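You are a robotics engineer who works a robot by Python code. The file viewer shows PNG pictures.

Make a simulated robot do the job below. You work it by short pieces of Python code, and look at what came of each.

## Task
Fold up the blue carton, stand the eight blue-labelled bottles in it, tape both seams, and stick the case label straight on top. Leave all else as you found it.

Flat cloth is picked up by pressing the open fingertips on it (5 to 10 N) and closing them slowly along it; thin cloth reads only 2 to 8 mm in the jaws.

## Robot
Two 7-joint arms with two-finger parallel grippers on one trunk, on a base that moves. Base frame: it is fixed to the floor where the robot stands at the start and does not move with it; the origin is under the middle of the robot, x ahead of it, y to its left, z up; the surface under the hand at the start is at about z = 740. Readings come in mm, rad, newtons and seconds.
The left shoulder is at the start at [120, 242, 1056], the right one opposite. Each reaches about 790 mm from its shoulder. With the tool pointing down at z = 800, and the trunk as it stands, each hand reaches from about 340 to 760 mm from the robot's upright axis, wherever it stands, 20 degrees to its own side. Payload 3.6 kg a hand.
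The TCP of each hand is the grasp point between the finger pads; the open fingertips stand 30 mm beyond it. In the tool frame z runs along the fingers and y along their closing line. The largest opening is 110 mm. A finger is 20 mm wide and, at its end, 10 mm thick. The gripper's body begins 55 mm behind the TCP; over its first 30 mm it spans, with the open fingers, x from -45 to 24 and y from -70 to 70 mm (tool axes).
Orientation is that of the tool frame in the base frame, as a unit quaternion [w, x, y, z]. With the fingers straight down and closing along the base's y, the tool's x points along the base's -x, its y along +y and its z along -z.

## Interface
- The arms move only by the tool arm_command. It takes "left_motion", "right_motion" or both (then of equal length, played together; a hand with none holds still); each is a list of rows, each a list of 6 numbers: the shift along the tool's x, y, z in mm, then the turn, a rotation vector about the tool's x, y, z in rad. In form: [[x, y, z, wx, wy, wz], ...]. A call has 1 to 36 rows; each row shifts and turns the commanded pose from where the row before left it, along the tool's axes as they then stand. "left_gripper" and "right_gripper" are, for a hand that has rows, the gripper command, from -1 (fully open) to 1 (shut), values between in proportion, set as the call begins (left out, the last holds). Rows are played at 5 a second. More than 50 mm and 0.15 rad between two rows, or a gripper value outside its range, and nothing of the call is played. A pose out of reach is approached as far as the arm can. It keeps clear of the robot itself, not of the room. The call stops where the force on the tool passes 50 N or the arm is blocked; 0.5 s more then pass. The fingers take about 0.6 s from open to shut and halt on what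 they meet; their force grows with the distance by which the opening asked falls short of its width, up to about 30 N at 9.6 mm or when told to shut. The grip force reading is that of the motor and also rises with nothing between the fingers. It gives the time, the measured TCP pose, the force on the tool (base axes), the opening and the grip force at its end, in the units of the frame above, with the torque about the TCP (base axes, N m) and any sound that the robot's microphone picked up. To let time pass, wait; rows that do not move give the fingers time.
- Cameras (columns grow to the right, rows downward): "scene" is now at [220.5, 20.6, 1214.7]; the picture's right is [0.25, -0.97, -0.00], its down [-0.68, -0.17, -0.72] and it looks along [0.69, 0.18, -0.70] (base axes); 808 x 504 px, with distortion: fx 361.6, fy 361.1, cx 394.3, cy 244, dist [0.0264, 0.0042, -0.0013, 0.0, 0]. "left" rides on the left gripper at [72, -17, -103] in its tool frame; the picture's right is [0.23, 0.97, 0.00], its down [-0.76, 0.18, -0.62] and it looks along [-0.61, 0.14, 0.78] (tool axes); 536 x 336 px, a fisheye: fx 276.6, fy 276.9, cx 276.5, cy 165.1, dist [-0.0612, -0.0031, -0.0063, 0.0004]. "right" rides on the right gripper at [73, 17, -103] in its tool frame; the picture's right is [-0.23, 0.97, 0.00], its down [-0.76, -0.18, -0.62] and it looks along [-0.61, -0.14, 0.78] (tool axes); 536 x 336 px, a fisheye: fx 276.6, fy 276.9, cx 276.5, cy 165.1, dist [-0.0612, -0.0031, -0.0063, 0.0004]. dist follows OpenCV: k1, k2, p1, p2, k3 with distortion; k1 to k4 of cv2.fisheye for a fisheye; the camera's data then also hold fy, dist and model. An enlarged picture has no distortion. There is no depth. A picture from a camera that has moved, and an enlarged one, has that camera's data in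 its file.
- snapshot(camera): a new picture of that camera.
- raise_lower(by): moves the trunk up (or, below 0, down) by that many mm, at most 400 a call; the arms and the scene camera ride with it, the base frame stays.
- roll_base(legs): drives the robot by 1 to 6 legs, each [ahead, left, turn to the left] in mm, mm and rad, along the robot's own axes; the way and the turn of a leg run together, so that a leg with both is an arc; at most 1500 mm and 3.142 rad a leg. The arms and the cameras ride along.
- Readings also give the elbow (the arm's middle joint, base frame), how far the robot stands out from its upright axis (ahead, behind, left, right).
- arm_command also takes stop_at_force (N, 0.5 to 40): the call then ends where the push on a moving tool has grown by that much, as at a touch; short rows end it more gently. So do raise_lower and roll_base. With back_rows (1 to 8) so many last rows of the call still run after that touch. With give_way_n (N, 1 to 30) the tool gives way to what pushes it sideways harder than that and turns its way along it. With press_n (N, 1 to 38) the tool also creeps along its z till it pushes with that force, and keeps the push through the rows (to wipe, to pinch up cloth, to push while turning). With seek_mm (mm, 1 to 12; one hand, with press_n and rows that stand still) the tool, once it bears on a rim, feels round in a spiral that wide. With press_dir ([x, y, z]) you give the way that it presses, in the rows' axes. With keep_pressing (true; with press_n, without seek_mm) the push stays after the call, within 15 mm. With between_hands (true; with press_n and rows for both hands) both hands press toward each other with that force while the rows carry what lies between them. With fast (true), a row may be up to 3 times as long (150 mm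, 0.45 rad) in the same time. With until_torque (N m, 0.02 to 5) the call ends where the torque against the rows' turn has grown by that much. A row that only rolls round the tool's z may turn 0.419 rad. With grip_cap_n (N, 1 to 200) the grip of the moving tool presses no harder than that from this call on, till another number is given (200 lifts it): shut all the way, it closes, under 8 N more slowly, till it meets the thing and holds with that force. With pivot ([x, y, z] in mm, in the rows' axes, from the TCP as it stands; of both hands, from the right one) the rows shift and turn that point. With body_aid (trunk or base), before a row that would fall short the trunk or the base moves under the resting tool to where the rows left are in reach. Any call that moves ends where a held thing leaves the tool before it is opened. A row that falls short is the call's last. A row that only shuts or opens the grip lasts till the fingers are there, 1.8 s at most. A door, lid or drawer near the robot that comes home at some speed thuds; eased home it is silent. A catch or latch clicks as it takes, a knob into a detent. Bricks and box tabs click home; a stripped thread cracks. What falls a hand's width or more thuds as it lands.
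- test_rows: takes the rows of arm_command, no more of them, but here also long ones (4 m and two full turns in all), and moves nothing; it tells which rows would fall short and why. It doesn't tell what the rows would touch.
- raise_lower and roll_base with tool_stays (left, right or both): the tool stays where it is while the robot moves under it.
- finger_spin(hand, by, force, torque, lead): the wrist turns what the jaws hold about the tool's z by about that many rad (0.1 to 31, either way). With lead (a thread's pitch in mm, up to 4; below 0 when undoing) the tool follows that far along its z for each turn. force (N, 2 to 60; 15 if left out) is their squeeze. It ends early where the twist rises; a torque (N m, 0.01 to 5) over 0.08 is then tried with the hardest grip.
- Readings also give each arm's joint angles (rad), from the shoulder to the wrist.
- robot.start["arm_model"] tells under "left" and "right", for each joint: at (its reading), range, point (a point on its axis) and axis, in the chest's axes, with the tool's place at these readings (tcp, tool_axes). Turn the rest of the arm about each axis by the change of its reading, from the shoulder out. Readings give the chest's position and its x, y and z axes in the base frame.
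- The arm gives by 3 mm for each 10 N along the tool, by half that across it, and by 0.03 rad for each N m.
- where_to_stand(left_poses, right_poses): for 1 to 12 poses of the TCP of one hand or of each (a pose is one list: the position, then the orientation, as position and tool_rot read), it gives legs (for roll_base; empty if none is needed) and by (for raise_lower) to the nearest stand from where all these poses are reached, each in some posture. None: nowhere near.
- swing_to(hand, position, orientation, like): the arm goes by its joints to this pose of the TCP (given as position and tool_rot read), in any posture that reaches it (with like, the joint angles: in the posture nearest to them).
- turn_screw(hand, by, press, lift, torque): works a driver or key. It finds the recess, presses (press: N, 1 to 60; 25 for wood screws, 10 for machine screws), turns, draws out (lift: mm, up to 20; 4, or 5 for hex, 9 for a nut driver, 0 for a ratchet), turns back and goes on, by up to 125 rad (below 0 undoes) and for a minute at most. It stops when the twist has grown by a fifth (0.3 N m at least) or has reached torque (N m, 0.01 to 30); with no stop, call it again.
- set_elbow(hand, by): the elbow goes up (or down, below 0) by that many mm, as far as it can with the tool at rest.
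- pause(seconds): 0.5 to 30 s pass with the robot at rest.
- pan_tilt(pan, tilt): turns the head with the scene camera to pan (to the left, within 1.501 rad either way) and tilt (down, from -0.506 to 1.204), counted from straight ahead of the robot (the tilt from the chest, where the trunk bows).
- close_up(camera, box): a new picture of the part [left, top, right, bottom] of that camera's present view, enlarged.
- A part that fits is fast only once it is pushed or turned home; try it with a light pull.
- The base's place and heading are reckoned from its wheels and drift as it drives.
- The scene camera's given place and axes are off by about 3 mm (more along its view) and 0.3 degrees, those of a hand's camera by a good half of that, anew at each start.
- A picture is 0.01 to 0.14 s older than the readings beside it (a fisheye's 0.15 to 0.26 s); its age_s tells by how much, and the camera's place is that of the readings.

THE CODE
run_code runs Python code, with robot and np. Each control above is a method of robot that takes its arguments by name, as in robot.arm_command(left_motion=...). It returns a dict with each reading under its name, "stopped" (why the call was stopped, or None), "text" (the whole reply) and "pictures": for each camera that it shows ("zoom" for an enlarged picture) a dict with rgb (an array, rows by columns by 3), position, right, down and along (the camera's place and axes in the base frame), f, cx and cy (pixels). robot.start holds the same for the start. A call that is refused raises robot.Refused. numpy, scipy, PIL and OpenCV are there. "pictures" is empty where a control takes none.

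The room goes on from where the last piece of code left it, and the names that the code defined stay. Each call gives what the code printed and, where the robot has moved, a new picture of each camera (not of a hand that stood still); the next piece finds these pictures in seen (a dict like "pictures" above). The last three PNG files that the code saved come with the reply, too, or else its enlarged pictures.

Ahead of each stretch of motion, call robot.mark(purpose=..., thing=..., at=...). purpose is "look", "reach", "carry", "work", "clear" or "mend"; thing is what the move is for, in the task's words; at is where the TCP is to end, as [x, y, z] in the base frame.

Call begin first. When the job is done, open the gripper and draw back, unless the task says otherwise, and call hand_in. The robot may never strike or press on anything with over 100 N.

Request:
begin()

```text
The code runs in /workdir/runs/start0.
clock: 0.0
left_position: [470.3, 254.7, 965.3]
left_tool_rot: [0.0, 0.0, 1.0, 0.0]
left_force: [-0.3, 0.0, -0.1]
left_torque: [-0.01, 0.05, 0.01]
left_opening: 110.1
left_finger_force: 0.0
left_joint angles: [2.009, 0.995, -1.424, 2.044, 2.564, -2.22, 1.866]
left_elbow: [310.1, 489.4, 1091.6]
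right_position: [440.4, -128.3, 989.8]
right_tool_rot: [-0.001, 0.0, 1.0, 0.0]
right_force: [-0.8, 0.7, 0.2]
right_torque: [0.02, 0.05, -0.03]
right_opening: 110.0
right_finger_force: 0.0
right_joint angles: [2.374, 0.642, -1.744, 2.054, -1.716, 1.833, -2.356]
right_elbow: [357.7, -405.4, 1184.7]
trunk travel left (down, up): [-175.0, 588.0]
robot x, y, heading: [-1.0, 2.4, -0.0]
stands out: [526.0, 270.0, 555.0, 471.0]
chest position: [103.0, 0.3, 1061.6]
chest axes: [[0.9594, 0.0, -0.2819], [0.0, 1.0, -0.0001], [0.2819, 0.0001, 0.9594]]
head pan, tilt: [0.253, 0.771]
at 0 s; pictures: scene, right, left
```

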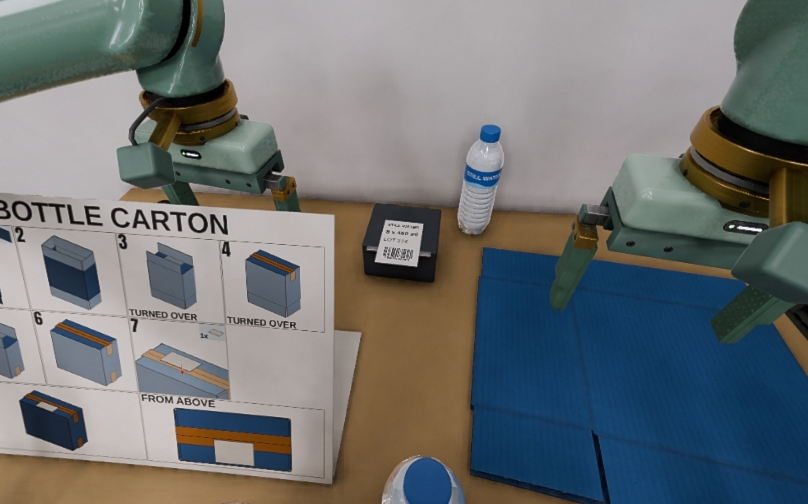

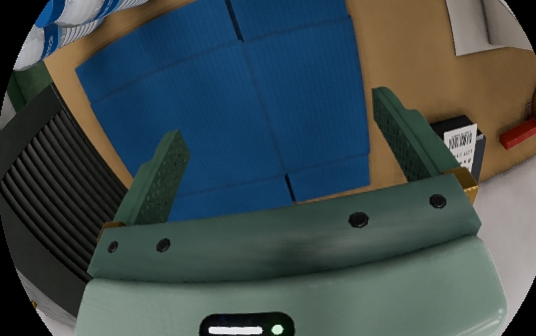

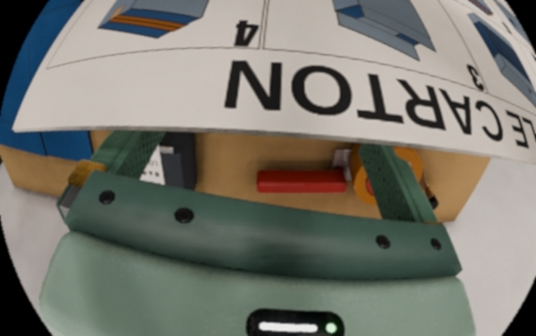

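```python
import json
print(robot.start.keys())
for k,v in robot.start.items():
    if k not in ('pictures','text'): print(k, v)
for k,v in robot.start['pictures'].items():
    print(k, {a:b for a,b in v.items() if a!='rgb'})
r=robot.close_up(camera='scene', box=[0,180,360,500])
print(r['text'])
print({a:b for a,b in r['pictures']['zoom'].items() if a!='rgb'}, r['pictures']['zoom']['rgb'].shape)
```

```text
dict_keys(['stopped', 'text', 'clock', 'left_position', 'left_tool_rot', 'left_force', 'left_torque', 'left_opening', 'left_finger_force', 'left_joint angles', 'left_elbow', 'right_position', 'right_tool_rot', 'right_force', 'right_torque', 'right_opening', 'right_finger_force', 'right_joint angles', 'right_elbow', 'trunk travel left (down, up)', 'robot x, y, heading', 'stands out', 'chest position', 'chest axes', 'head pan, tilt', 'pictures', 'arm_model'])
stopped None
clock 0.0
left_position [470.3, 254.7, 965.3]
left_tool_rot [0.0, 0.0, 1.0, 0.0]
left_force [-0.3, 0.0, -0.1]
left_torque [-0.01, 0.05, 0.01]
left_opening 110.1
left_finger_force 0.0
left_joint angles [2.009, 0.995, -1.424, 2.044, 2.564, -2.22, 1.866]
left_elbow [310.1, 489.4, 1091.6]
right_position [440.4, -128.3, 989.8]
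right_tool_rot [-0.001, 0.0, 1.0, 0.0]
right_force [-0.8, 0.7, 0.2]
right_torque [0.02, 0.05, -0.03]
right_opening 110.0
right_finger_force 0.0
right_joint angles [2.374, 0.642, -1.744, 2.054, -1.716, 1.833, -2.356]
right_elbow [357.7, -405.4, 1184.7]
trunk travel left (down, up) [-175.0, 588.0]
robot x, y, heading [-1.0, 2.4, -0.0]
stands out [526.0, 270.0, 555.0, 471.0]
chest position [103.0, 0.3, 1061.6]
chest axes [[0.9594, 0.0, -0.2819], [0.0, 1.0, -0.0001], [0.2819, 0.0001, 0.9594]]
head pan, tilt [0.253, 0.771]
arm_model {'left': {'at': [2.00887, 0.99554, -1.42384, 2.04448, 2.56302, -2.22006, 1.86593], 'range': [[-1.15192, 2.96706], [-0.40143, 2.56563], [-2.56563, 2.56563], [0.03491, 2.51327], [-2.86234, 2.86234], [-2.86234, 2.86234], [-3.00197, 3.00197]], 'point': [[19.2, 173.6, 0.1], [19.2, 241.6, 0.1], [65.3, 320.2, 21.8], [193.0, 487.7, 86.4], [250.8, 423.0, 128.9], [326.9, 254.2, 192.8], [342.4, 254.2, 140.1]], 'axis': [[0.0, -1.0, -0.0001], [-0.4249, -0.0001, 0.9053], [-0.4925, -0.8391, -0.2312], [0.5315, -0.0796, -0.8433], [-0.3887, 0.8616, -0.3263], [-0.9361, 0.2513, 0.246], [-0.2821, 0.0003, 0.9594]], 'slides': [False, False, False, False, False, False, False], 'tcp': [380.5, 254.2, 10.6], 'tool_axes': [[-0.9594, -0.0008, -0.2821], [-0.0007, 1.0, -0.0005], [0.2821, -0.0003, -0.9594]]}, 'right': {'at': [2.37435, 0.64298, -1.74289, 2.0539, -1.71601, 1.83242, -2.35689], 'range': [[-1.15192, 2.96706], [-0.40143, 2.56563], [-2.56563, 2.56563], [0.03491, 2.51327], [-2.86234, 2.86234], [-2.86234, 2.86234], [-3.00197, 3.00197]], 'point': [[19.2, -173.7, 0.1], [19.2, -241.8, 0.1], [71.2, -297.9, 54.1], [208.0, -405.9, 188.9], [249.3, -320.6, 208.3], [291.3, -129.4, 209.1], [306.7, -129.4, 156.3]], 'axis': [[0.0, -1.0, -0.0001], [0.7202, 0.0001, -0.6937], [0.5552,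 -0.5996, 0.5764], [-0.6384, 0.137, 0.7574], [0.2142, 0.9768, 0.0039], [-0.4463, 0.6126, -0.6523], [0.2814, -0.0003, -0.9596]], 'slides': [False, False, False, False, False, False, False], 'tcp': [344.7, -129.4, 26.7], 'tool_axes': [[-0.9596, 0.0, -0.2814], [0.0001, 1.0, -0.0003], [0.2814, -0.0003, -0.9596]]}}
scene {'position': array([ 220.5,   20.6, 1214.7]), 'right': array([ 2.502e-01, -9.682e-01, -1.000e-04]), 'down': array([-0.6759, -0.1746, -0.716 ]), 'along': array([ 0.6932,  0.1793, -0.6981]), 'f': 361.6, 'cx': 394.3, 'cy': 244.0, 'fy': 361.1, 'dist': array([ 0.0264,  0.0042, -0.0013,  0.    ,  0.    ]), 'model': 'radial', 'age_s': 0.029}
right {'position': array([ 368.6, -112.3, 1092.7]), 'right': array([ 2.268e-01,  9.740e-01, -8.000e-04]), 'down': array([ 0.7622, -0.177 ,  0.6228]), 'along': array([ 0.6064, -0.1418, -0.7824]), 'f': 276.6, 'cx': 276.5, 'cy': 165.1, 'fy': 276.9, 'dist': array([-0.0612, -0.0031, -0.0063,  0.0004]), 'model': 'fisheye', 'age_s': 0.198}
left {'position': array([ 395.8,  237.3, 1067.5]), 'right': array([-0.2277,  0.9738, -0.0027]), 'down': array([0.7622, 0.1798, 0.6219]), 'along': array([ 0.606 ,  0.1396, -0.7831]), 'f': 276.6, 'cx': 276.5, 'cy': 165.1, 'fy': 276.9, 'dist': array([-0.0612, -0.0031, -0.0063,  0.0004]), 'model': 'fisheye', 'age_s': 0.221}
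1.60 times; it has an f, cx and cy of its own
{'position': array([ 220.5,   20.6, 1214.7]), 'right': array([ 2.502e-01, -9.682e-01, -1.000e-04]), 'down': array([-0.6759, -0.1746, -0.716 ]), 'along': array([ 0.6932,  0.1793, -0.6981]), 'f': 577.2, 'cx': 658.8, 'cy': 102.0, 'age_s': 0.029} (507, 808, 3)
at 0 s; pictures: 002_zoom.png
```

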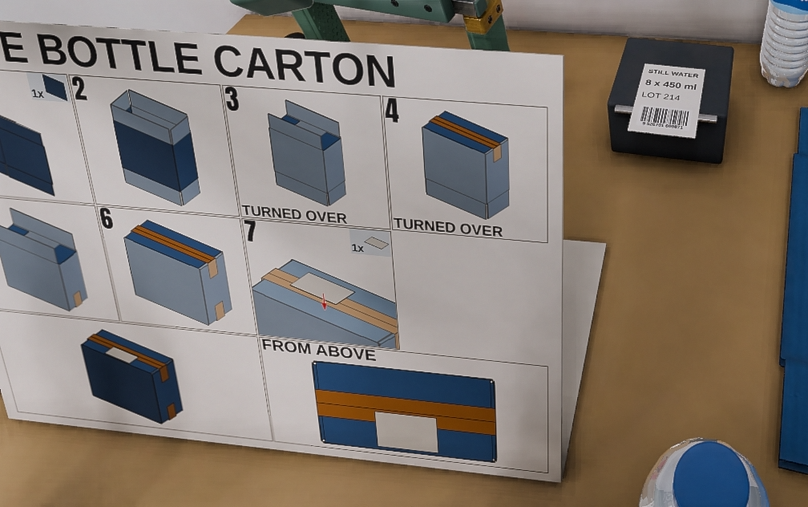

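```python
from PIL import Image
import cv2
def save(p,name):
    Image.fromarray(p['rgb']).save(name)
robot.mark(purpose='look', thing='instruction card and table', at=robot.start['left_position'])
r=robot.pan_tilt(pan=0.8, tilt=0.8)
print(r['text'])
S={}
S['L']=r['pictures'].get('scene') or robot.snapshot(camera='scene')['pictures']['scene']
print({a:b for a,b in S['L'].items() if a!='rgb'})
```

```text
clock: 1.4
left_position: [470.6, 254.5, 965.1]
left_tool_rot: [-0.001, 0.0, 1.0, 0.0]
left_force: [0.3, 0.0, -0.3]
left_torque: [0.01, -0.03, 0.01]
left_opening: 110.1
left_finger_force: 0.1
left_joint angles: [2.009, 0.995, -1.424, 2.044, 2.564, -2.22, 1.866]
left_elbow: [309.6, 486.3, 1089.9]
right_position: [440.6, -128.4, 989.6]
right_tool_rot: [-0.001, 0.0, 1.0, 0.0]
right_force: [-0.2, 0.0, -0.1]
right_torque: [0.01, 0.01, -0.02]
right_opening: 110.0
right_finger_force: 0.0
right_joint angles: [2.374, 0.642, -1.744, 2.053, -1.716, 1.833, -2.358]
right_elbow: [357.7, -405.4, 1184.7]
trunk travel left (down, up): [-175.0, 588.0]
robot x, y, heading: [-1.0, 2.4, -0.0]
stands out: [526.0, 270.0, 555.0, 471.0]
chest position: [102.9, 0.3, 1061.6]
chest axes: [[0.9594, 0.0, -0.2819], [0.0, 1.0, -0.0001], [0.2819, 0.0001, 0.9594]]
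head pan, tilt: [0.798, 0.799]
{'position': array([ 197.5,   57.9, 1212.5]), 'right': array([ 7.162e-01, -6.979e-01, -4.000e-04]), 'down': array([-0.5004, -0.5132, -0.6973]), 'along': array([ 0.4864,  0.4996, -0.7168]), 'f': 361.6, 'cx': 394.3, 'cy': 244.0, 'fy': 361.1, 'dist': array([ 0.0264,  0.0042, -0.0013,  0.    ,  0.    ]), 'model': 'radial', 'age_s': 0.021}
at 1 s; pictures: scene
```

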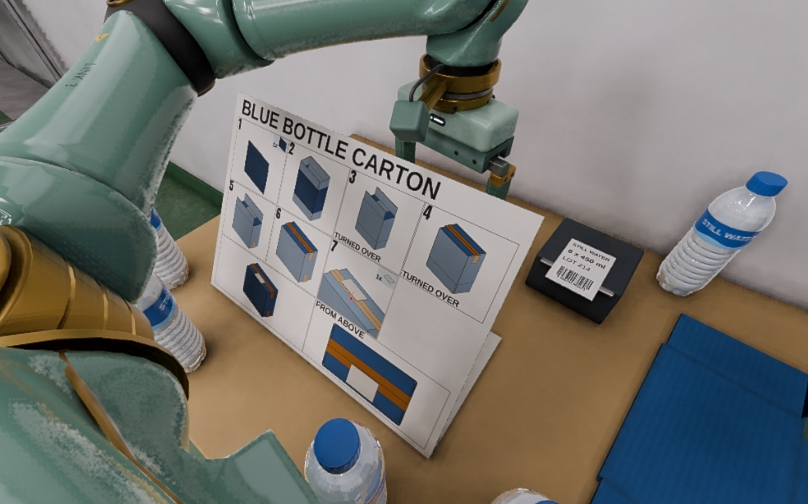

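```python
r=robot.close_up(camera='scene', box=[210,90,400,260]); save(r['pictures']['zoom'],'a.png')
r=robot.close_up(camera='scene', box=[210,200,400,340]); save(r['pictures']['zoom'],'b.png')
r=robot.close_up(camera='scene', box=[300,170,540,440]); save(r['pictures']['zoom'],'c.png')
```

```text
at 1 s; pictures: a.png, b.png, c.png
```

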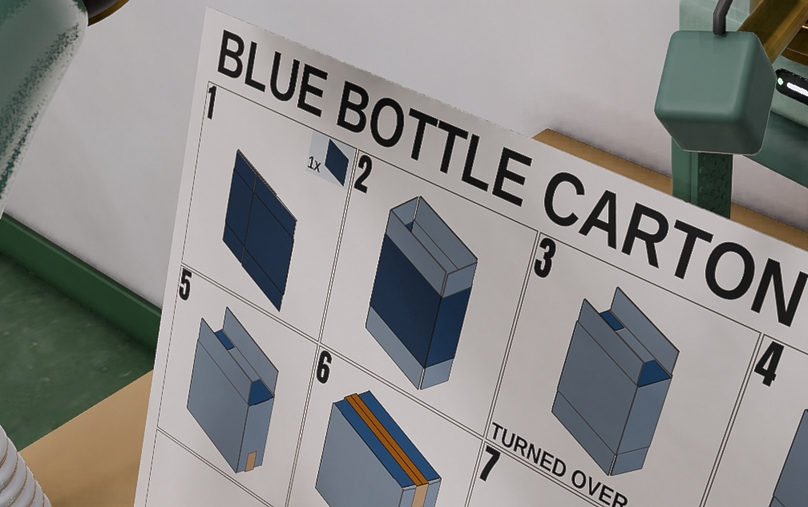

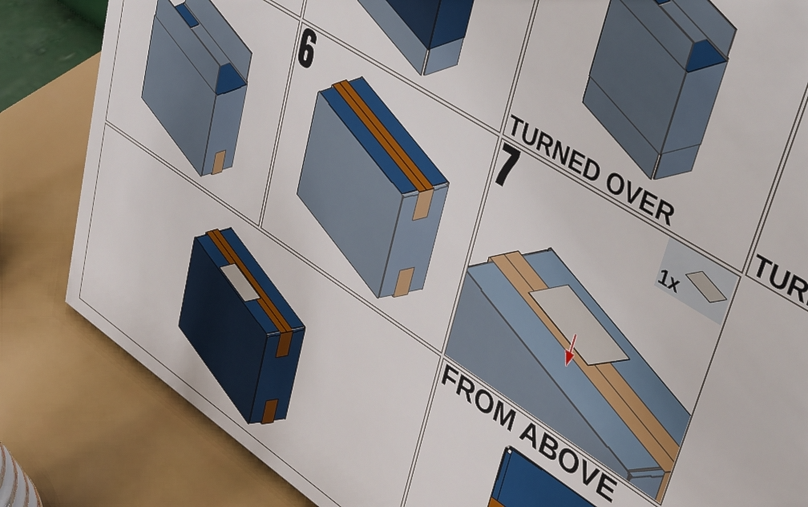

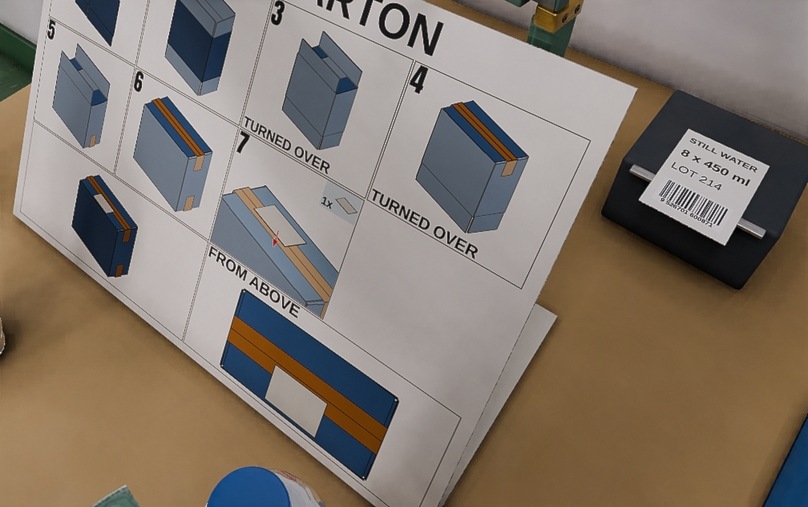

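```python
r=robot.pan_tilt(pan=0.0, tilt=1.15)
S['D']=robot.snapshot(camera='scene')['pictures']['scene']; save(S['D'],'a.png')
r=robot.pan_tilt(pan=-0.65, tilt=0.9)
S['R']=robot.snapshot(camera='scene')['pictures']['scene']; save(S['R'],'b.png')
S['0']=robot.start['pictures']['scene']
for k in S: print(k,{a:b for a,b in S[k].items() if a in('position','along')})
```

```text
L {'position': array([ 197.5,   57.9, 1212.5]), 'along': array([ 0.4864,  0.4996, -0.7168])}
D {'position': array([ 200.9,   -0. , 1187.7]), 'along': array([ 4.092e-01, -4.000e-04, -9.124e-01])}
R {'position': array([ 201.4,  -45.6, 1204.6]), 'along': array([ 0.4952, -0.376 , -0.7831])}
0 {'position': array([ 220.5,   20.6, 1214.7]), 'along': array([ 0.6932,  0.1793, -0.6981])}
at 4 s; pictures: scene, a.png, b.png
```

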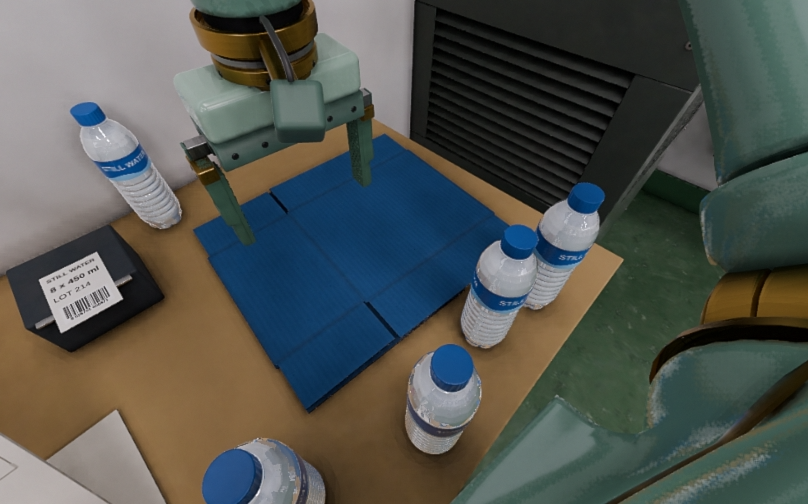

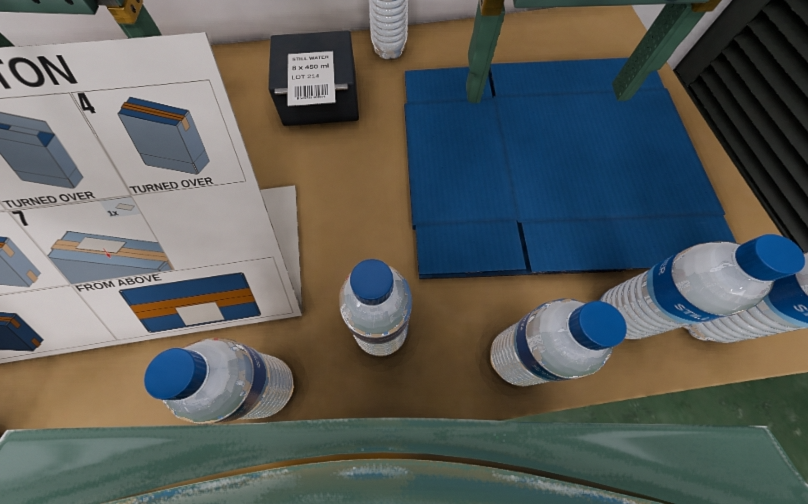

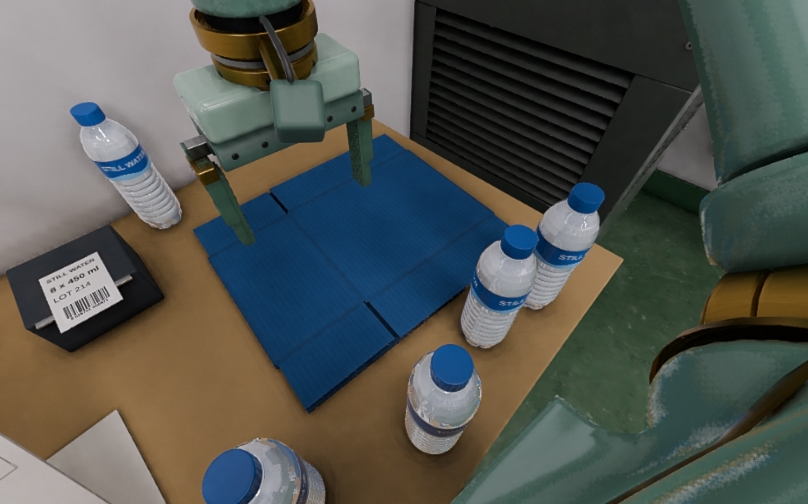

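```python
from scipy.spatial.transform import Rotation as Rot
def ray(p,u,v):
    fx=p['f']; fy=p.get('fy',fx)
    K=np.array([[fx,0,p['cx']],[0,fy,p['cy']],[0,0,1.]])
    pt=np.array([[[u,v]]],float)
    if p.get('model')=='fisheye':
        x,y=cv2.fisheye.undistortPoints(pt,K,np.array(p['dist'],float))[0,0]
    elif p.get('model')=='radial':
        x,y=cv2.undistortPoints(pt,K,np.array(p['dist'],float))[0,0]
    else:
        x,y=(u-p['cx'])/fx,(v-p['cy'])/fy
    d=x*np.array(p['right'])+y*np.array(p['down'])+np.array(p['along'])
    return np.array(p['position'],float), d/np.linalg.norm(d)
def onz(p,u,v,z=740):
    o,d=ray(p,u,v); return o+d*(z-o[2])/d[2]
def onplane(p,u,v,p0,n):
    o,d=ray(p,u,v); n=np.array(n,float); return o+d*((np.array(p0)-o)@n)/(d@n)
def proj(p,X):
    X=np.atleast_2d(np.array(X,float))-np.array(p['position'])
    c=np.stack([X@np.array(p['right']),X@np.array(p['down']),X@np.array(p['along'])],1)
    fx=p['f']; fy=p.get('fy',fx)
    K=np.array([[fx,0,p['cx']],[0,fy,p['cy']],[0,0,1.]])
    if p.get('model')=='fisheye':
        r=np.hypot(c[:,0],c[:,1]); th=np.arctan2(r,c[:,2]); k=p['dist']
        td=th*(1+k[0]*th**2+k[1]*th**4+k[2]*th**6+k[3]*th**8)
        s=td/np.maximum(r,1e-9)
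        return np.stack([fx*c[:,0]*s+p['cx'],fy*c[:,1]*s+p['cy']],1)
    d=np.array(p['dist'],float) if p.get('model')=='radial' else np.zeros(5)
    return cv2.projectPoints(c,np.zeros(3),np.zeros(3),K,d)[0][:,0]
def tri(*obs):
    A=np.zeros((3,3)); b=np.zeros(3); R=[]
    for p,u,v in obs:
        o,d=ray(p,u,v); M=np.eye(3)-np.outer(d,d); A+=M; b+=M@o; R.append((o,M))
    X=np.linalg.solve(A,b)
    return X,[round(float(np.linalg.norm(M@(X-o))),1) for o,M in R]
np.set_printoptions(precision=1,suppress=True)
S['rw0']=robot.start['pictures']['right']; S['lw0']=robot.start['pictures']['left']
def ortho(p,z=740,x0=150,x1=800,y0=-600,y1=750,s=1.0):
    xs=np.arange(x1,x0,-1/s); ys=np.arange(y1,y0,-1/s)
    XX,YY=np.meshgrid(xs,ys,indexing='ij')
    P=np.stack([XX.ravel(),YY.ravel(),np.full(XX.size,z)],1)
    uv=proj(p,P).astype(np.float32)
    front=((P-p['position'])@p['along'])/np.linalg.norm(P-p['position'],axis=1)>0.3
    uv[~front]=-10
    im=cv2.remap(p['rgb'],uv[:,0].reshape(XX.shape),uv[:,1].reshape(XX.shape),cv2.INTER_LINEAR).copy()
    for x in range(int(np.ceil(x0/100))*100,int(x1),100):
        r_=int((x1-x)*s); cv2.line(im,(0,r_),(im.shape[1],r_),(255,255,0),1); cv2.putText(im,str(x),(2,r_-2),0,0.4,(255,255,0))
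    for y in range(int(np.ceil(y0/100))*100,int(y1),100):
        c_=int((y1-y)*s); cv2.line(im,(c_,0),(c_,im.shape[0]),(255,255,0),1); cv2.putText(im,str(y),(c_+2,12),0,0.4,(255,255,0))
    return im
Image.fromarray(ortho(S['D'])).save('a.png')
Image.fromarray(ortho(S['L'])).save('b.png')
Image.fromarray(ortho(S['R'])).save('c.png')
print('corner',tri((S['D'],419,278),(S['R'],309,412),(S['0'],470,475)))
print('corner far',tri((S['D'],405,71),(S['R'],194,230),(S['0'],483,248),(S['rw0'],370,185)))
print('slot',tri((S['D'],520,222),(S['R'],366,302),(S['0'],595,430),(S['rw0'],241,40)))
```

```text
corner (array([349.4, -32.4, 749.1]), [1.0, 0.5, 0.7])
corner far (array([729. , -19.3, 735.5]), [1.8, 1.6, 1.3, 0.9])
slot (array([ 430.6, -170.7,  750. ]), [0.9, 2.8, 2.5, 1.7])
at 4 s; pictures: a.png, b.png, c.png
```

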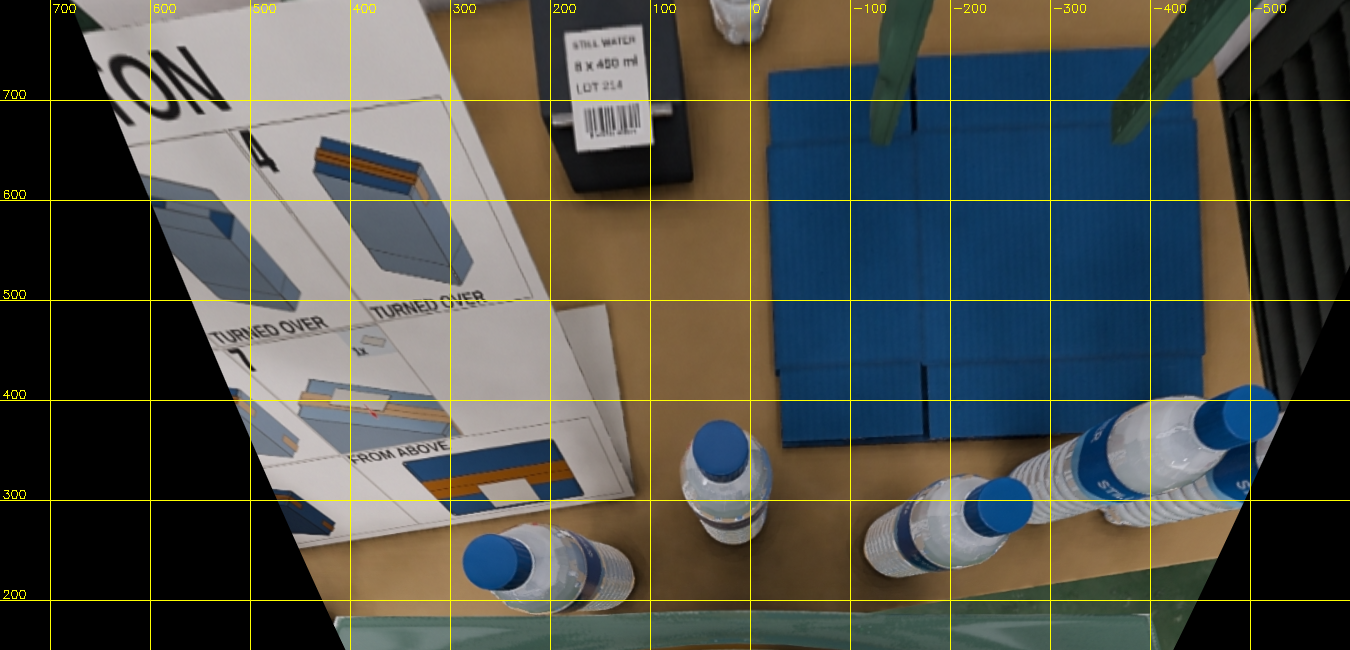

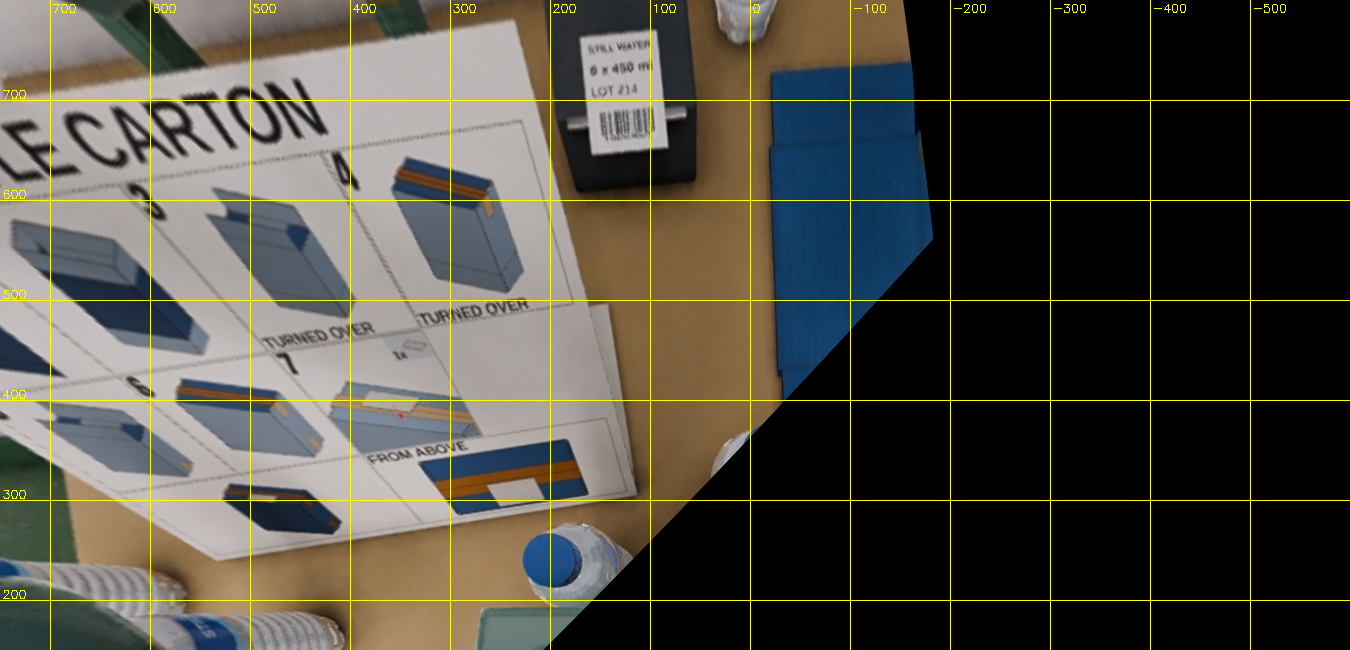

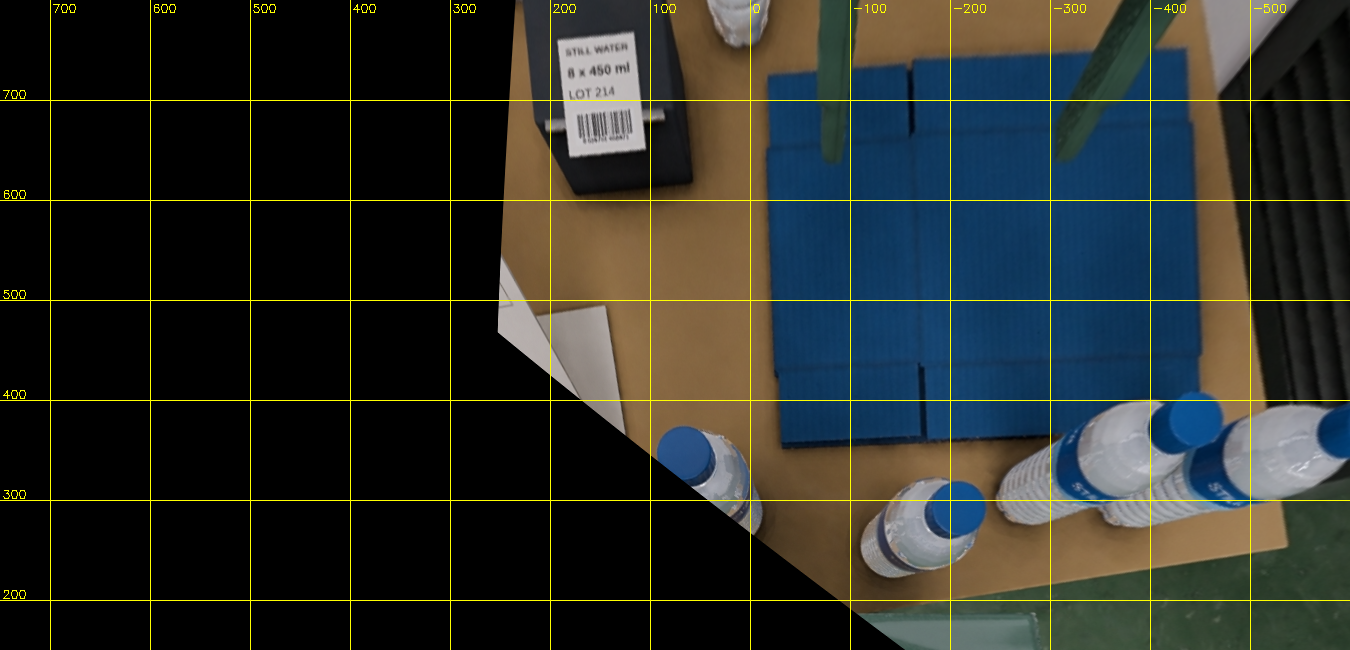

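```python
Z={}
def zoom(cam,box,name=None,key=None):
    p=robot.close_up(camera=cam,box=box)['pictures']['zoom']
    if name: save(p,name)
    if key: Z[key]=p
    return p
zoom('scene',[260,280,420,420],'a.png','c1')
zoom('scene',[180,170,320,280],'b.png','c2')
zoom('left',[230,110,460,250],'c.png','gun0')
```

```text
at 4 s; pictures: a.png, b.png, c.png
```

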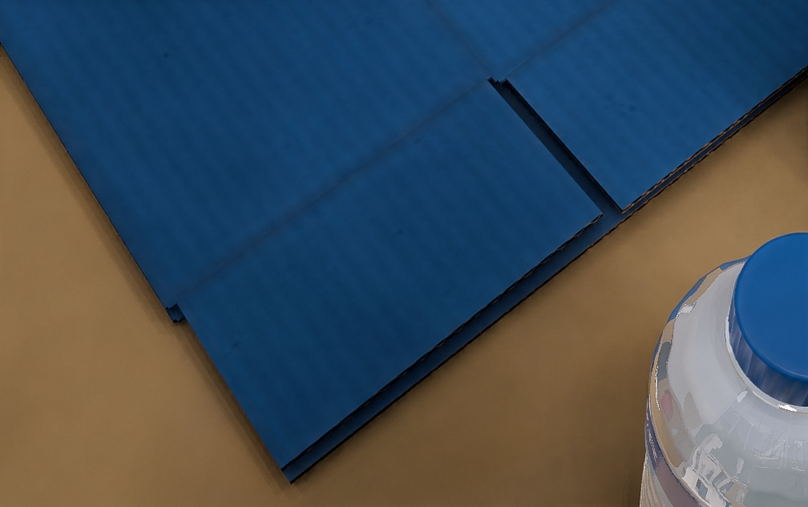

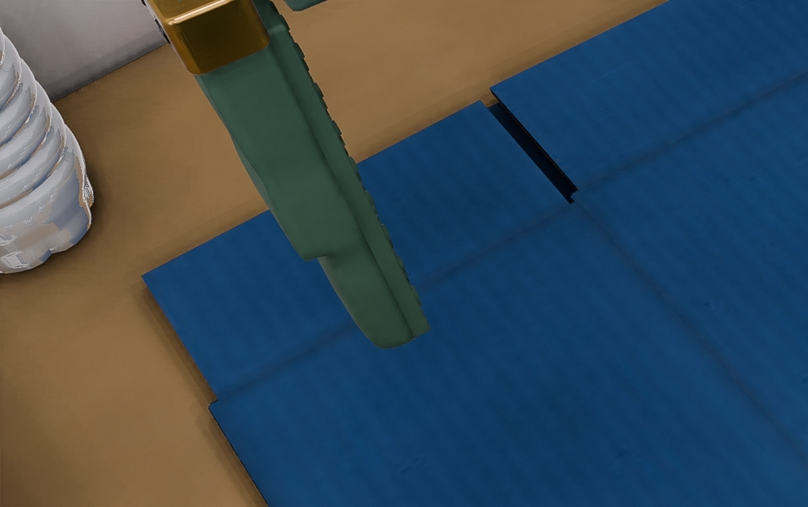

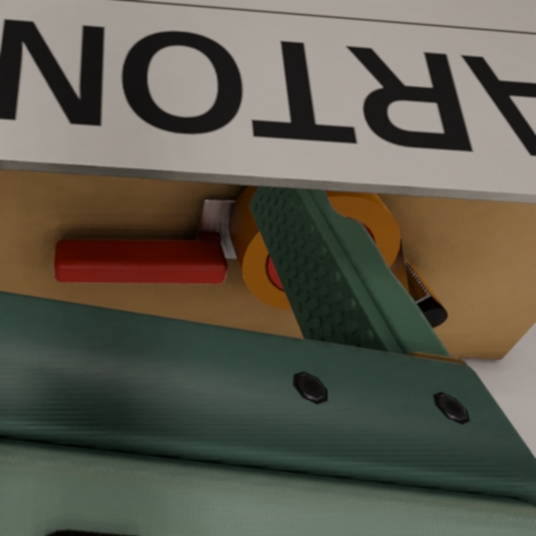

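```python
print('card top right',tri((S['D'],205,33),(S['L'],544,217),(S['0'],334,215),(S['lw0'],14,131)))
print('card bot right',onz(S['D'],301,316),onz(S['L'],429,458),onz(S['0'],333,484))
print('card bot left',onz(S['L'],211,287))
print('card foot back right',onz(S['D'],296,186),onz(S['L'],501,337))
print('card top left', onz(S['L'],238,94,1025))
print('table corners',onz(S['R'],623,260),onz(S['R'],376,119),onz(S['L'],352,134),onz(S['lw0'],452,220))
print('table near edge',onz(S['R'],460,490),onz(S['D'],505,420))
print('table left edge',onz(S['L'],178,241),onz(S['L'],219,216))
for n,o in dict(b_far=[(S['0'],490,130),(S['L'],768,181),(S['R'],86,111)],
  b_c=[(S['D'],372,279),(S['R'],231,479),(S['0'],428,481)],
  b_l=[(S['D'],170,374),(S['L'],336,443)],
  b_r1=[(S['D'],602,324),(S['R'],453,364)],
  b_r2=[(S['D'],779,255),(S['R'],521,238)]).items():
    print(n,tri(*o))
for z in (935,945): print(z,onz(S['D'],372,279,z),onz(S['D'],170,374,z),onz(S['D'],602,324,z),onz(S['R'],521,238,z),onz(S['R'],588,194,z),onz(S['0'],490,130,z))
print('gun handle',onz(S['lw0'],258,183,830),onz(S['lw0'],346,183,830))
print(robot.test_rows.__doc__)
print([m for m in dir(robot) if not m.startswith('_')])
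```

```text
card top right (array([ 449.9,  135.9, 1006.9]), [1.0, 0.9, 0.4, 0.3])
card bot right [303.5 115.8 740. ] [306.6 113.  740. ] [304.4 112.7 740. ]
card bot left [236.8 524.9 740. ]
card foot back right [494.5 143.  740. ] [497.3 143.6 740. ]
card top left [ 365.5  497.3 1025. ]
table corners [ 252.7 -534.9  740. ] [ 806.3 -453.   740. ] [716.3 746.9 740. ] [713.3 724.9 740. ]
table near edge [ 188.3 -123.   740. ] [ 187.7 -122.5  740. ]
table left edge [241.4 667.2 740. ] [325.7 681.4 740. ]
b_far (array([766. ,   8.4, 947.2]), [1.5, 0.6, 1.7])
b_c (array([282.7,  15.6, 945.7]), [0.2, 1.7, 1.9])
b_l (array([220.2, 136.1, 952.5]), [0.4, 0.4])
b_r1 (array([ 250.6, -135.6,  948.8]), [0.1, 0.1])
b_r2 (array([ 296.8, -260. ,  954.4]), [0.0, 0.0])
935 [286.   16.3 935. ] [221.2 146.2 935. ] [ 253.4 -143.5  935. ] [ 304.1 -276.6  935. ] [ 301.7 -379.4  935. ] [794.2   8.3 935. ]
945 [282.7  15.6 945. ] [220.4 140.4 945. ] [ 251.3 -137.8  945. ] [ 300.3 -268.   945. ] [ 298. -367.  945.] [773.7   8.8 945. ]
gun handle [610.3 264.8 830. ] [587.  366.2 830. ]
None
['Refused', 'start']
at 4 s; pictures: none, as the robot has not moved
```

```python
def show(r,keys=('left_position','left_tool_rot','left_force','left_torque','left_opening','right_position','right_tool_rot','right_force','right_torque','right_opening','stopped')):
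    global ST
    ST=r
    for k in keys: print(k,r.get(k))
robot.mark(purpose='look', thing='tape gun behind the card', at=[470,254,1265])
r=robot.raise_lower(by=300); print(r['text'])
r=robot.pan_tilt(pan=0.55,tilt=0.95); ST=r
S['L2']=robot.snapshot(camera='scene')['pictures']['scene']
S['lw1']=robot.snapshot(camera='left')['pictures']['left']
S['rw1']=robot.snapshot(camera='right')['pictures']['right']
```

```text
clock: 8.5
left_position: [471.4, 253.6, 1262.2]
left_tool_rot: [0.0, 0.0, 1.0, 0.0]
left_force: [-0.3, 0.6, -0.2]
left_torque: [-0.02, -0.01, -0.01]
left_opening: 110.1
left_finger_force: 0.2
left_joint angles: [1.936, 0.817, -1.738, 1.67, 2.452, -1.983, 1.494]
left_elbow: [255.0, 451.4, 1433.1]
right_position: [441.4, -127.9, 1288.9]
right_tool_rot: [-0.001, 0.0, 1.0, 0.002]
right_force: [-0.2, -0.2, -0.2]
right_torque: [-0.04, 0.03, 0.01]
right_opening: 110.0
right_finger_force: 0.1
right_joint angles: [2.094, 0.531, -1.847, 1.707, -1.724, 1.813, -2.606]
right_elbow: [290.7, -376.9, 1485.0]
trunk travel left (down, up): [-475.0, 288.0]
robot x, y, heading: [-1.0, 2.4, -0.0]
stands out: [523.0, 270.0, 520.0, 445.0]
chest position: [13.5, 0.1, 1361.8]
chest axes: [[0.9993, 0.0, -0.037], [0.0, 1.0, -0.0001], [0.037, 0.0001, 0.9993]]
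head pan, tilt: [-0.649, 0.899]
at 10 s; pictures: scene, right, left
```

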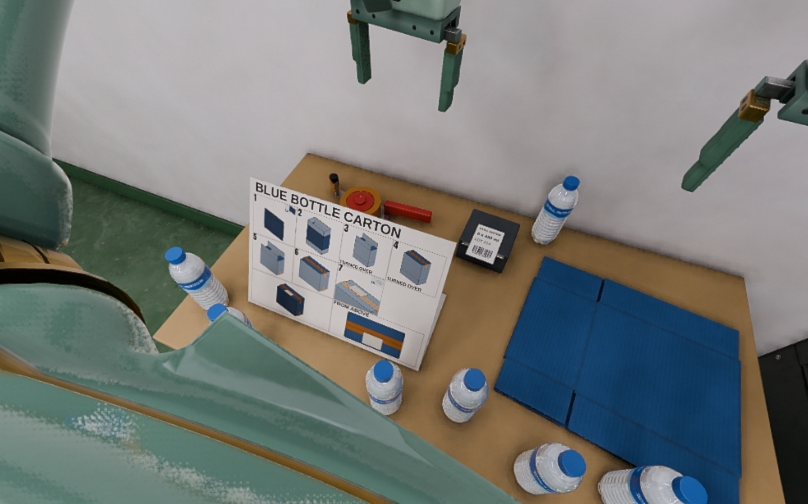

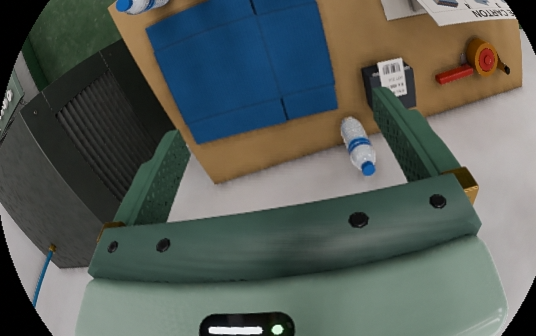

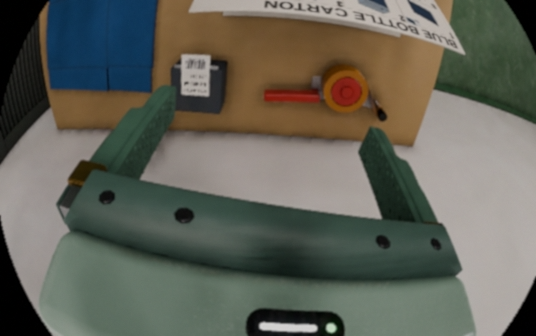

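```python
zoom('scene',[315,160,445,240],'a.png','gunS')
zoom('left',[255,45,400,135],'b.png','gunL')
zoom('right',[430,25,520,95],'c.png','gunR')
```

```text
at 10 s; pictures: a.png, b.png, c.png
```

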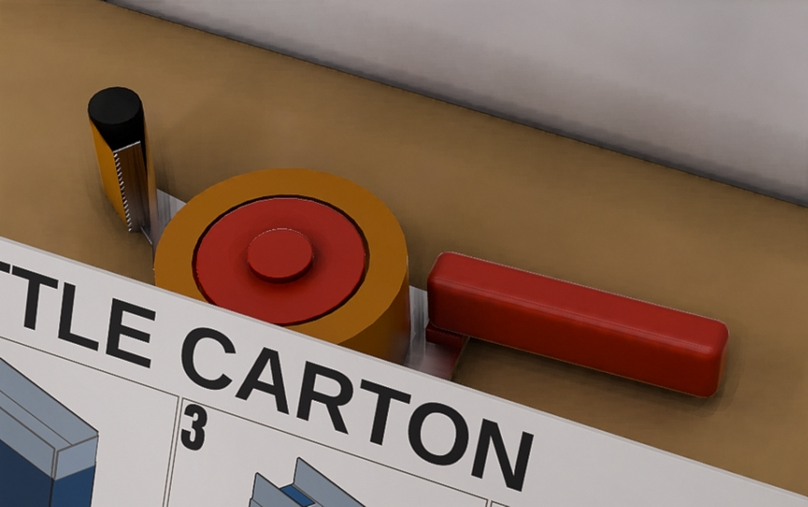

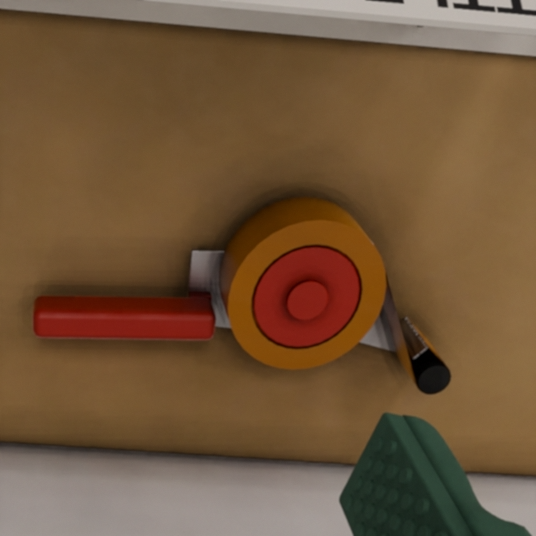

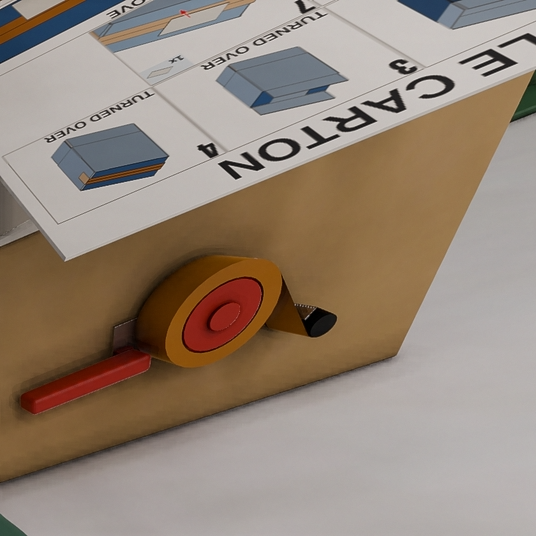

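```python
def up(p,box,name,k=4):
    im=Image.fromarray(p['rgb']).crop(box); im=im.resize((im.width*k,im.height*k),Image.LANCZOS); im.save(name)
p=zoom('scene',[320,165,370,215],None,'noseS'); print(p['f'],p['rgb'].shape); save(p,'a.png')
p=zoom('left',[355,80,400,125],None,'noseL'); print(p['f'],p['rgb'].shape); save(p,'b.png')
p=zoom('right',[485,45,520,80],None,'noseR'); print(p['f'],p['rgb'].shape); save(p,'c.png')
```

```text
3666.7 (507, 808, 3)
1999.5 (536, 536, 3)
935.6 (536, 536, 3)
at 10 s; pictures: a.png, b.png, c.png
```

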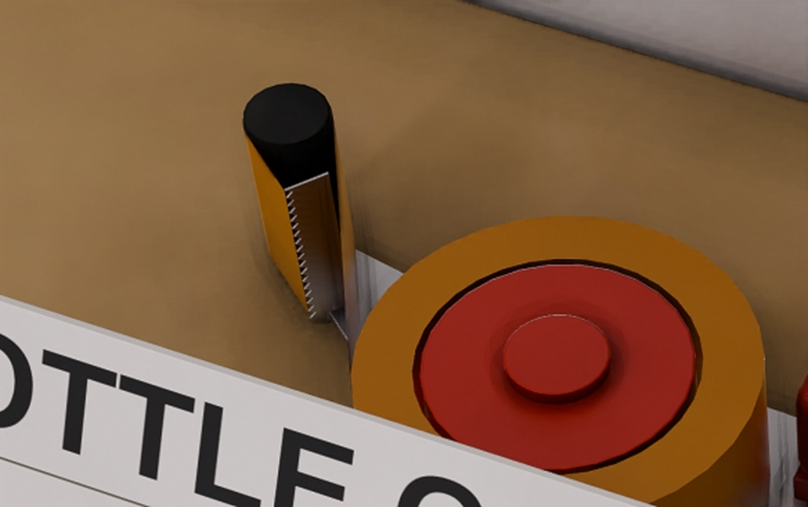

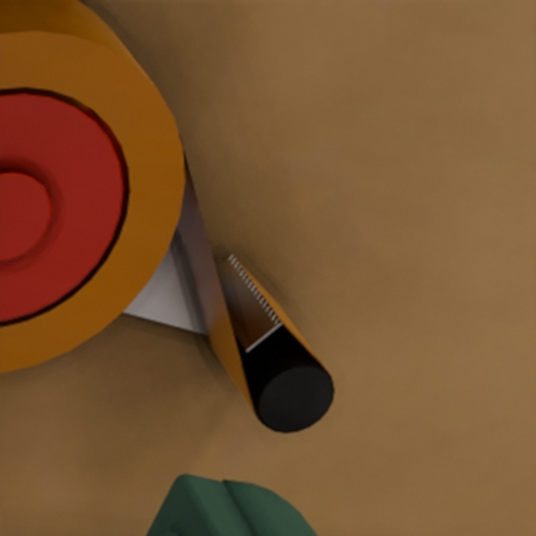

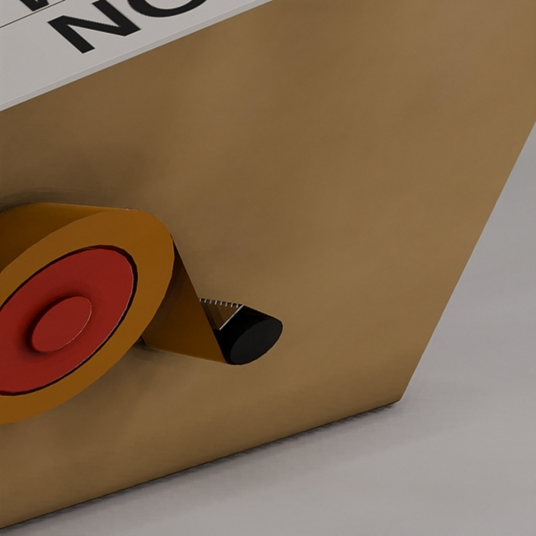

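```python
G={}
G['roller']=tri((Z['noseS'],288,114),(Z['noseL'],296,398),(Z['noseR'],256,341))
G['blade_tip']=tri((Z['noseS'],286,189),(Z['noseL'],281,324),(Z['noseR'],242,305))
G['blade_root']=tri((Z['noseS'],328,174),(Z['noseL'],247,351),(Z['noseR'],219,329))
G['hub']=tri((Z['gunS'],280,253),(Z['gunL'],308,301),(Z['gunR'],226,318))
G['h_end_far']=tri((Z['gunS'],724,323),(Z['gunL'],39,337),(Z['gunR'],35,412))
G['h_root_far']=tri((Z['gunS'],444,254),(Z['gunL'],212,338),(Z['gunR'],149,369))
G['h_root_near']=tri((Z['gunS'],431,279),(Z['gunL'],212,311),(Z['gunR'],146,357))
G['h_end_near']=tri((Z['gunS'],716,353),(Z['gunL'],37,311),(Z['gunR'],32,399))
for k in G: print(k,G[k])
Image.fromarray(ortho(Z['gunL'],z=794,x0=540,x1=720,y0=240,y1=580,s=3)).save('a.png')
Image.fromarray(ortho(Z['gunL'],z=742,x0=540,x1=720,y0=240,y1=580,s=3)).save('b.png')
zoom('scene',[450,200,530,280],'c.png','labS')
```

```text
roller (array([635. , 568.2, 793.4]), [3.2, 2.5, 1.7])
blade_tip (array([613.2, 552.6, 791.1]), [3.4, 2.5, 1.7])
blade_root (array([624.1, 546.7, 790.9]), [3.2, 2.4, 1.6])
hub (array([599. , 453. , 796.5]), [2.8, 2.6, 2.2])
h_end_far (array([672.9, 278. , 782.2]), [3.1, 1.0, 2.2])
h_root_far (array([646.5, 401.2, 781.3]), [2.4, 2.1, 1.7])
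h_root_near (array([629.6, 395.5, 780.7]), [5.2, 4.5, 3.9])
h_end_near (array([654.9, 272.2, 782. ]), [4.5, 1.4, 3.3])
at 10 s; pictures: a.png, b.png, c.png
```

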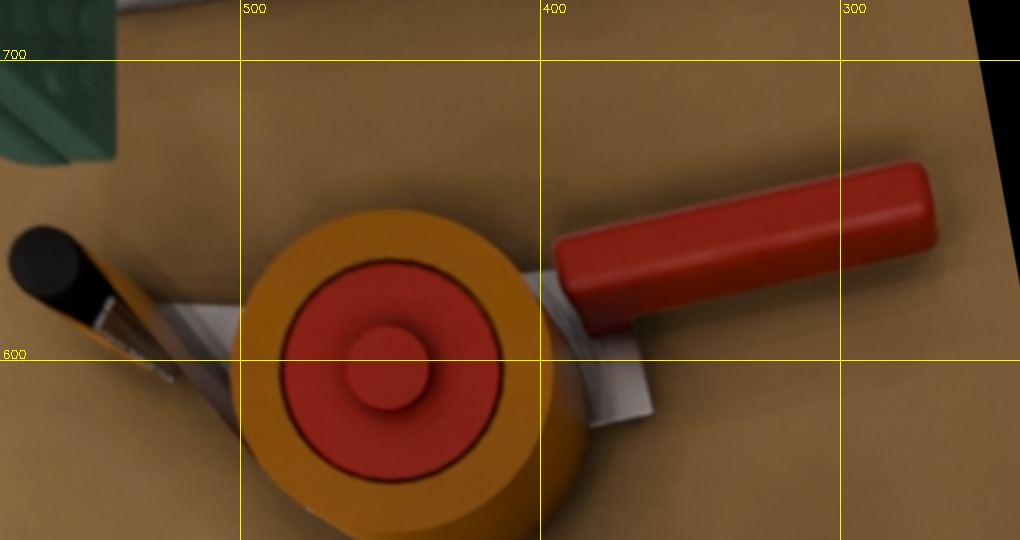

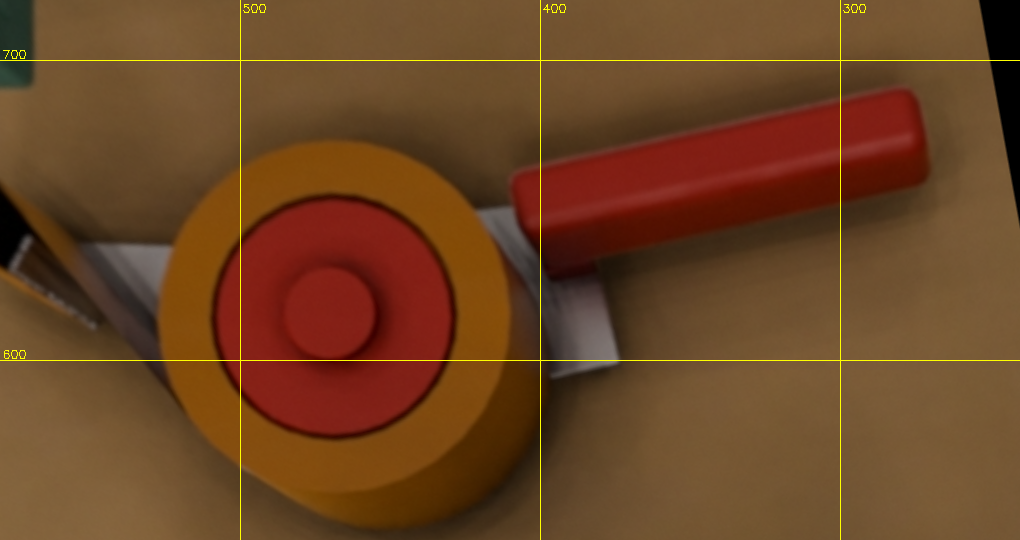

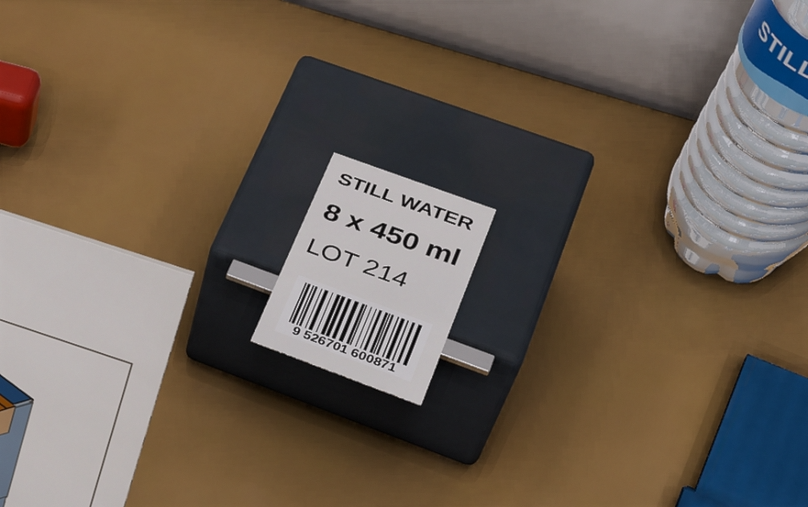

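```python
robot.mark(purpose='look', thing='blue carton', at=ST['right_position'])
r=robot.pan_tilt(pan=-0.5,tilt=0.95); ST=r
S['R2']=robot.snapshot(camera='scene')['pictures']['scene']
Image.fromarray(ortho(S['R2'],x0=100,x1=950,y0=-800,y1=400)).save('a.png')
Image.fromarray(ortho(S['L2'],x0=50,x1=900,y0=-400,y1=800)).save('b.png')
```

```text
at 12 s; pictures: scene, a.png, b.png
```

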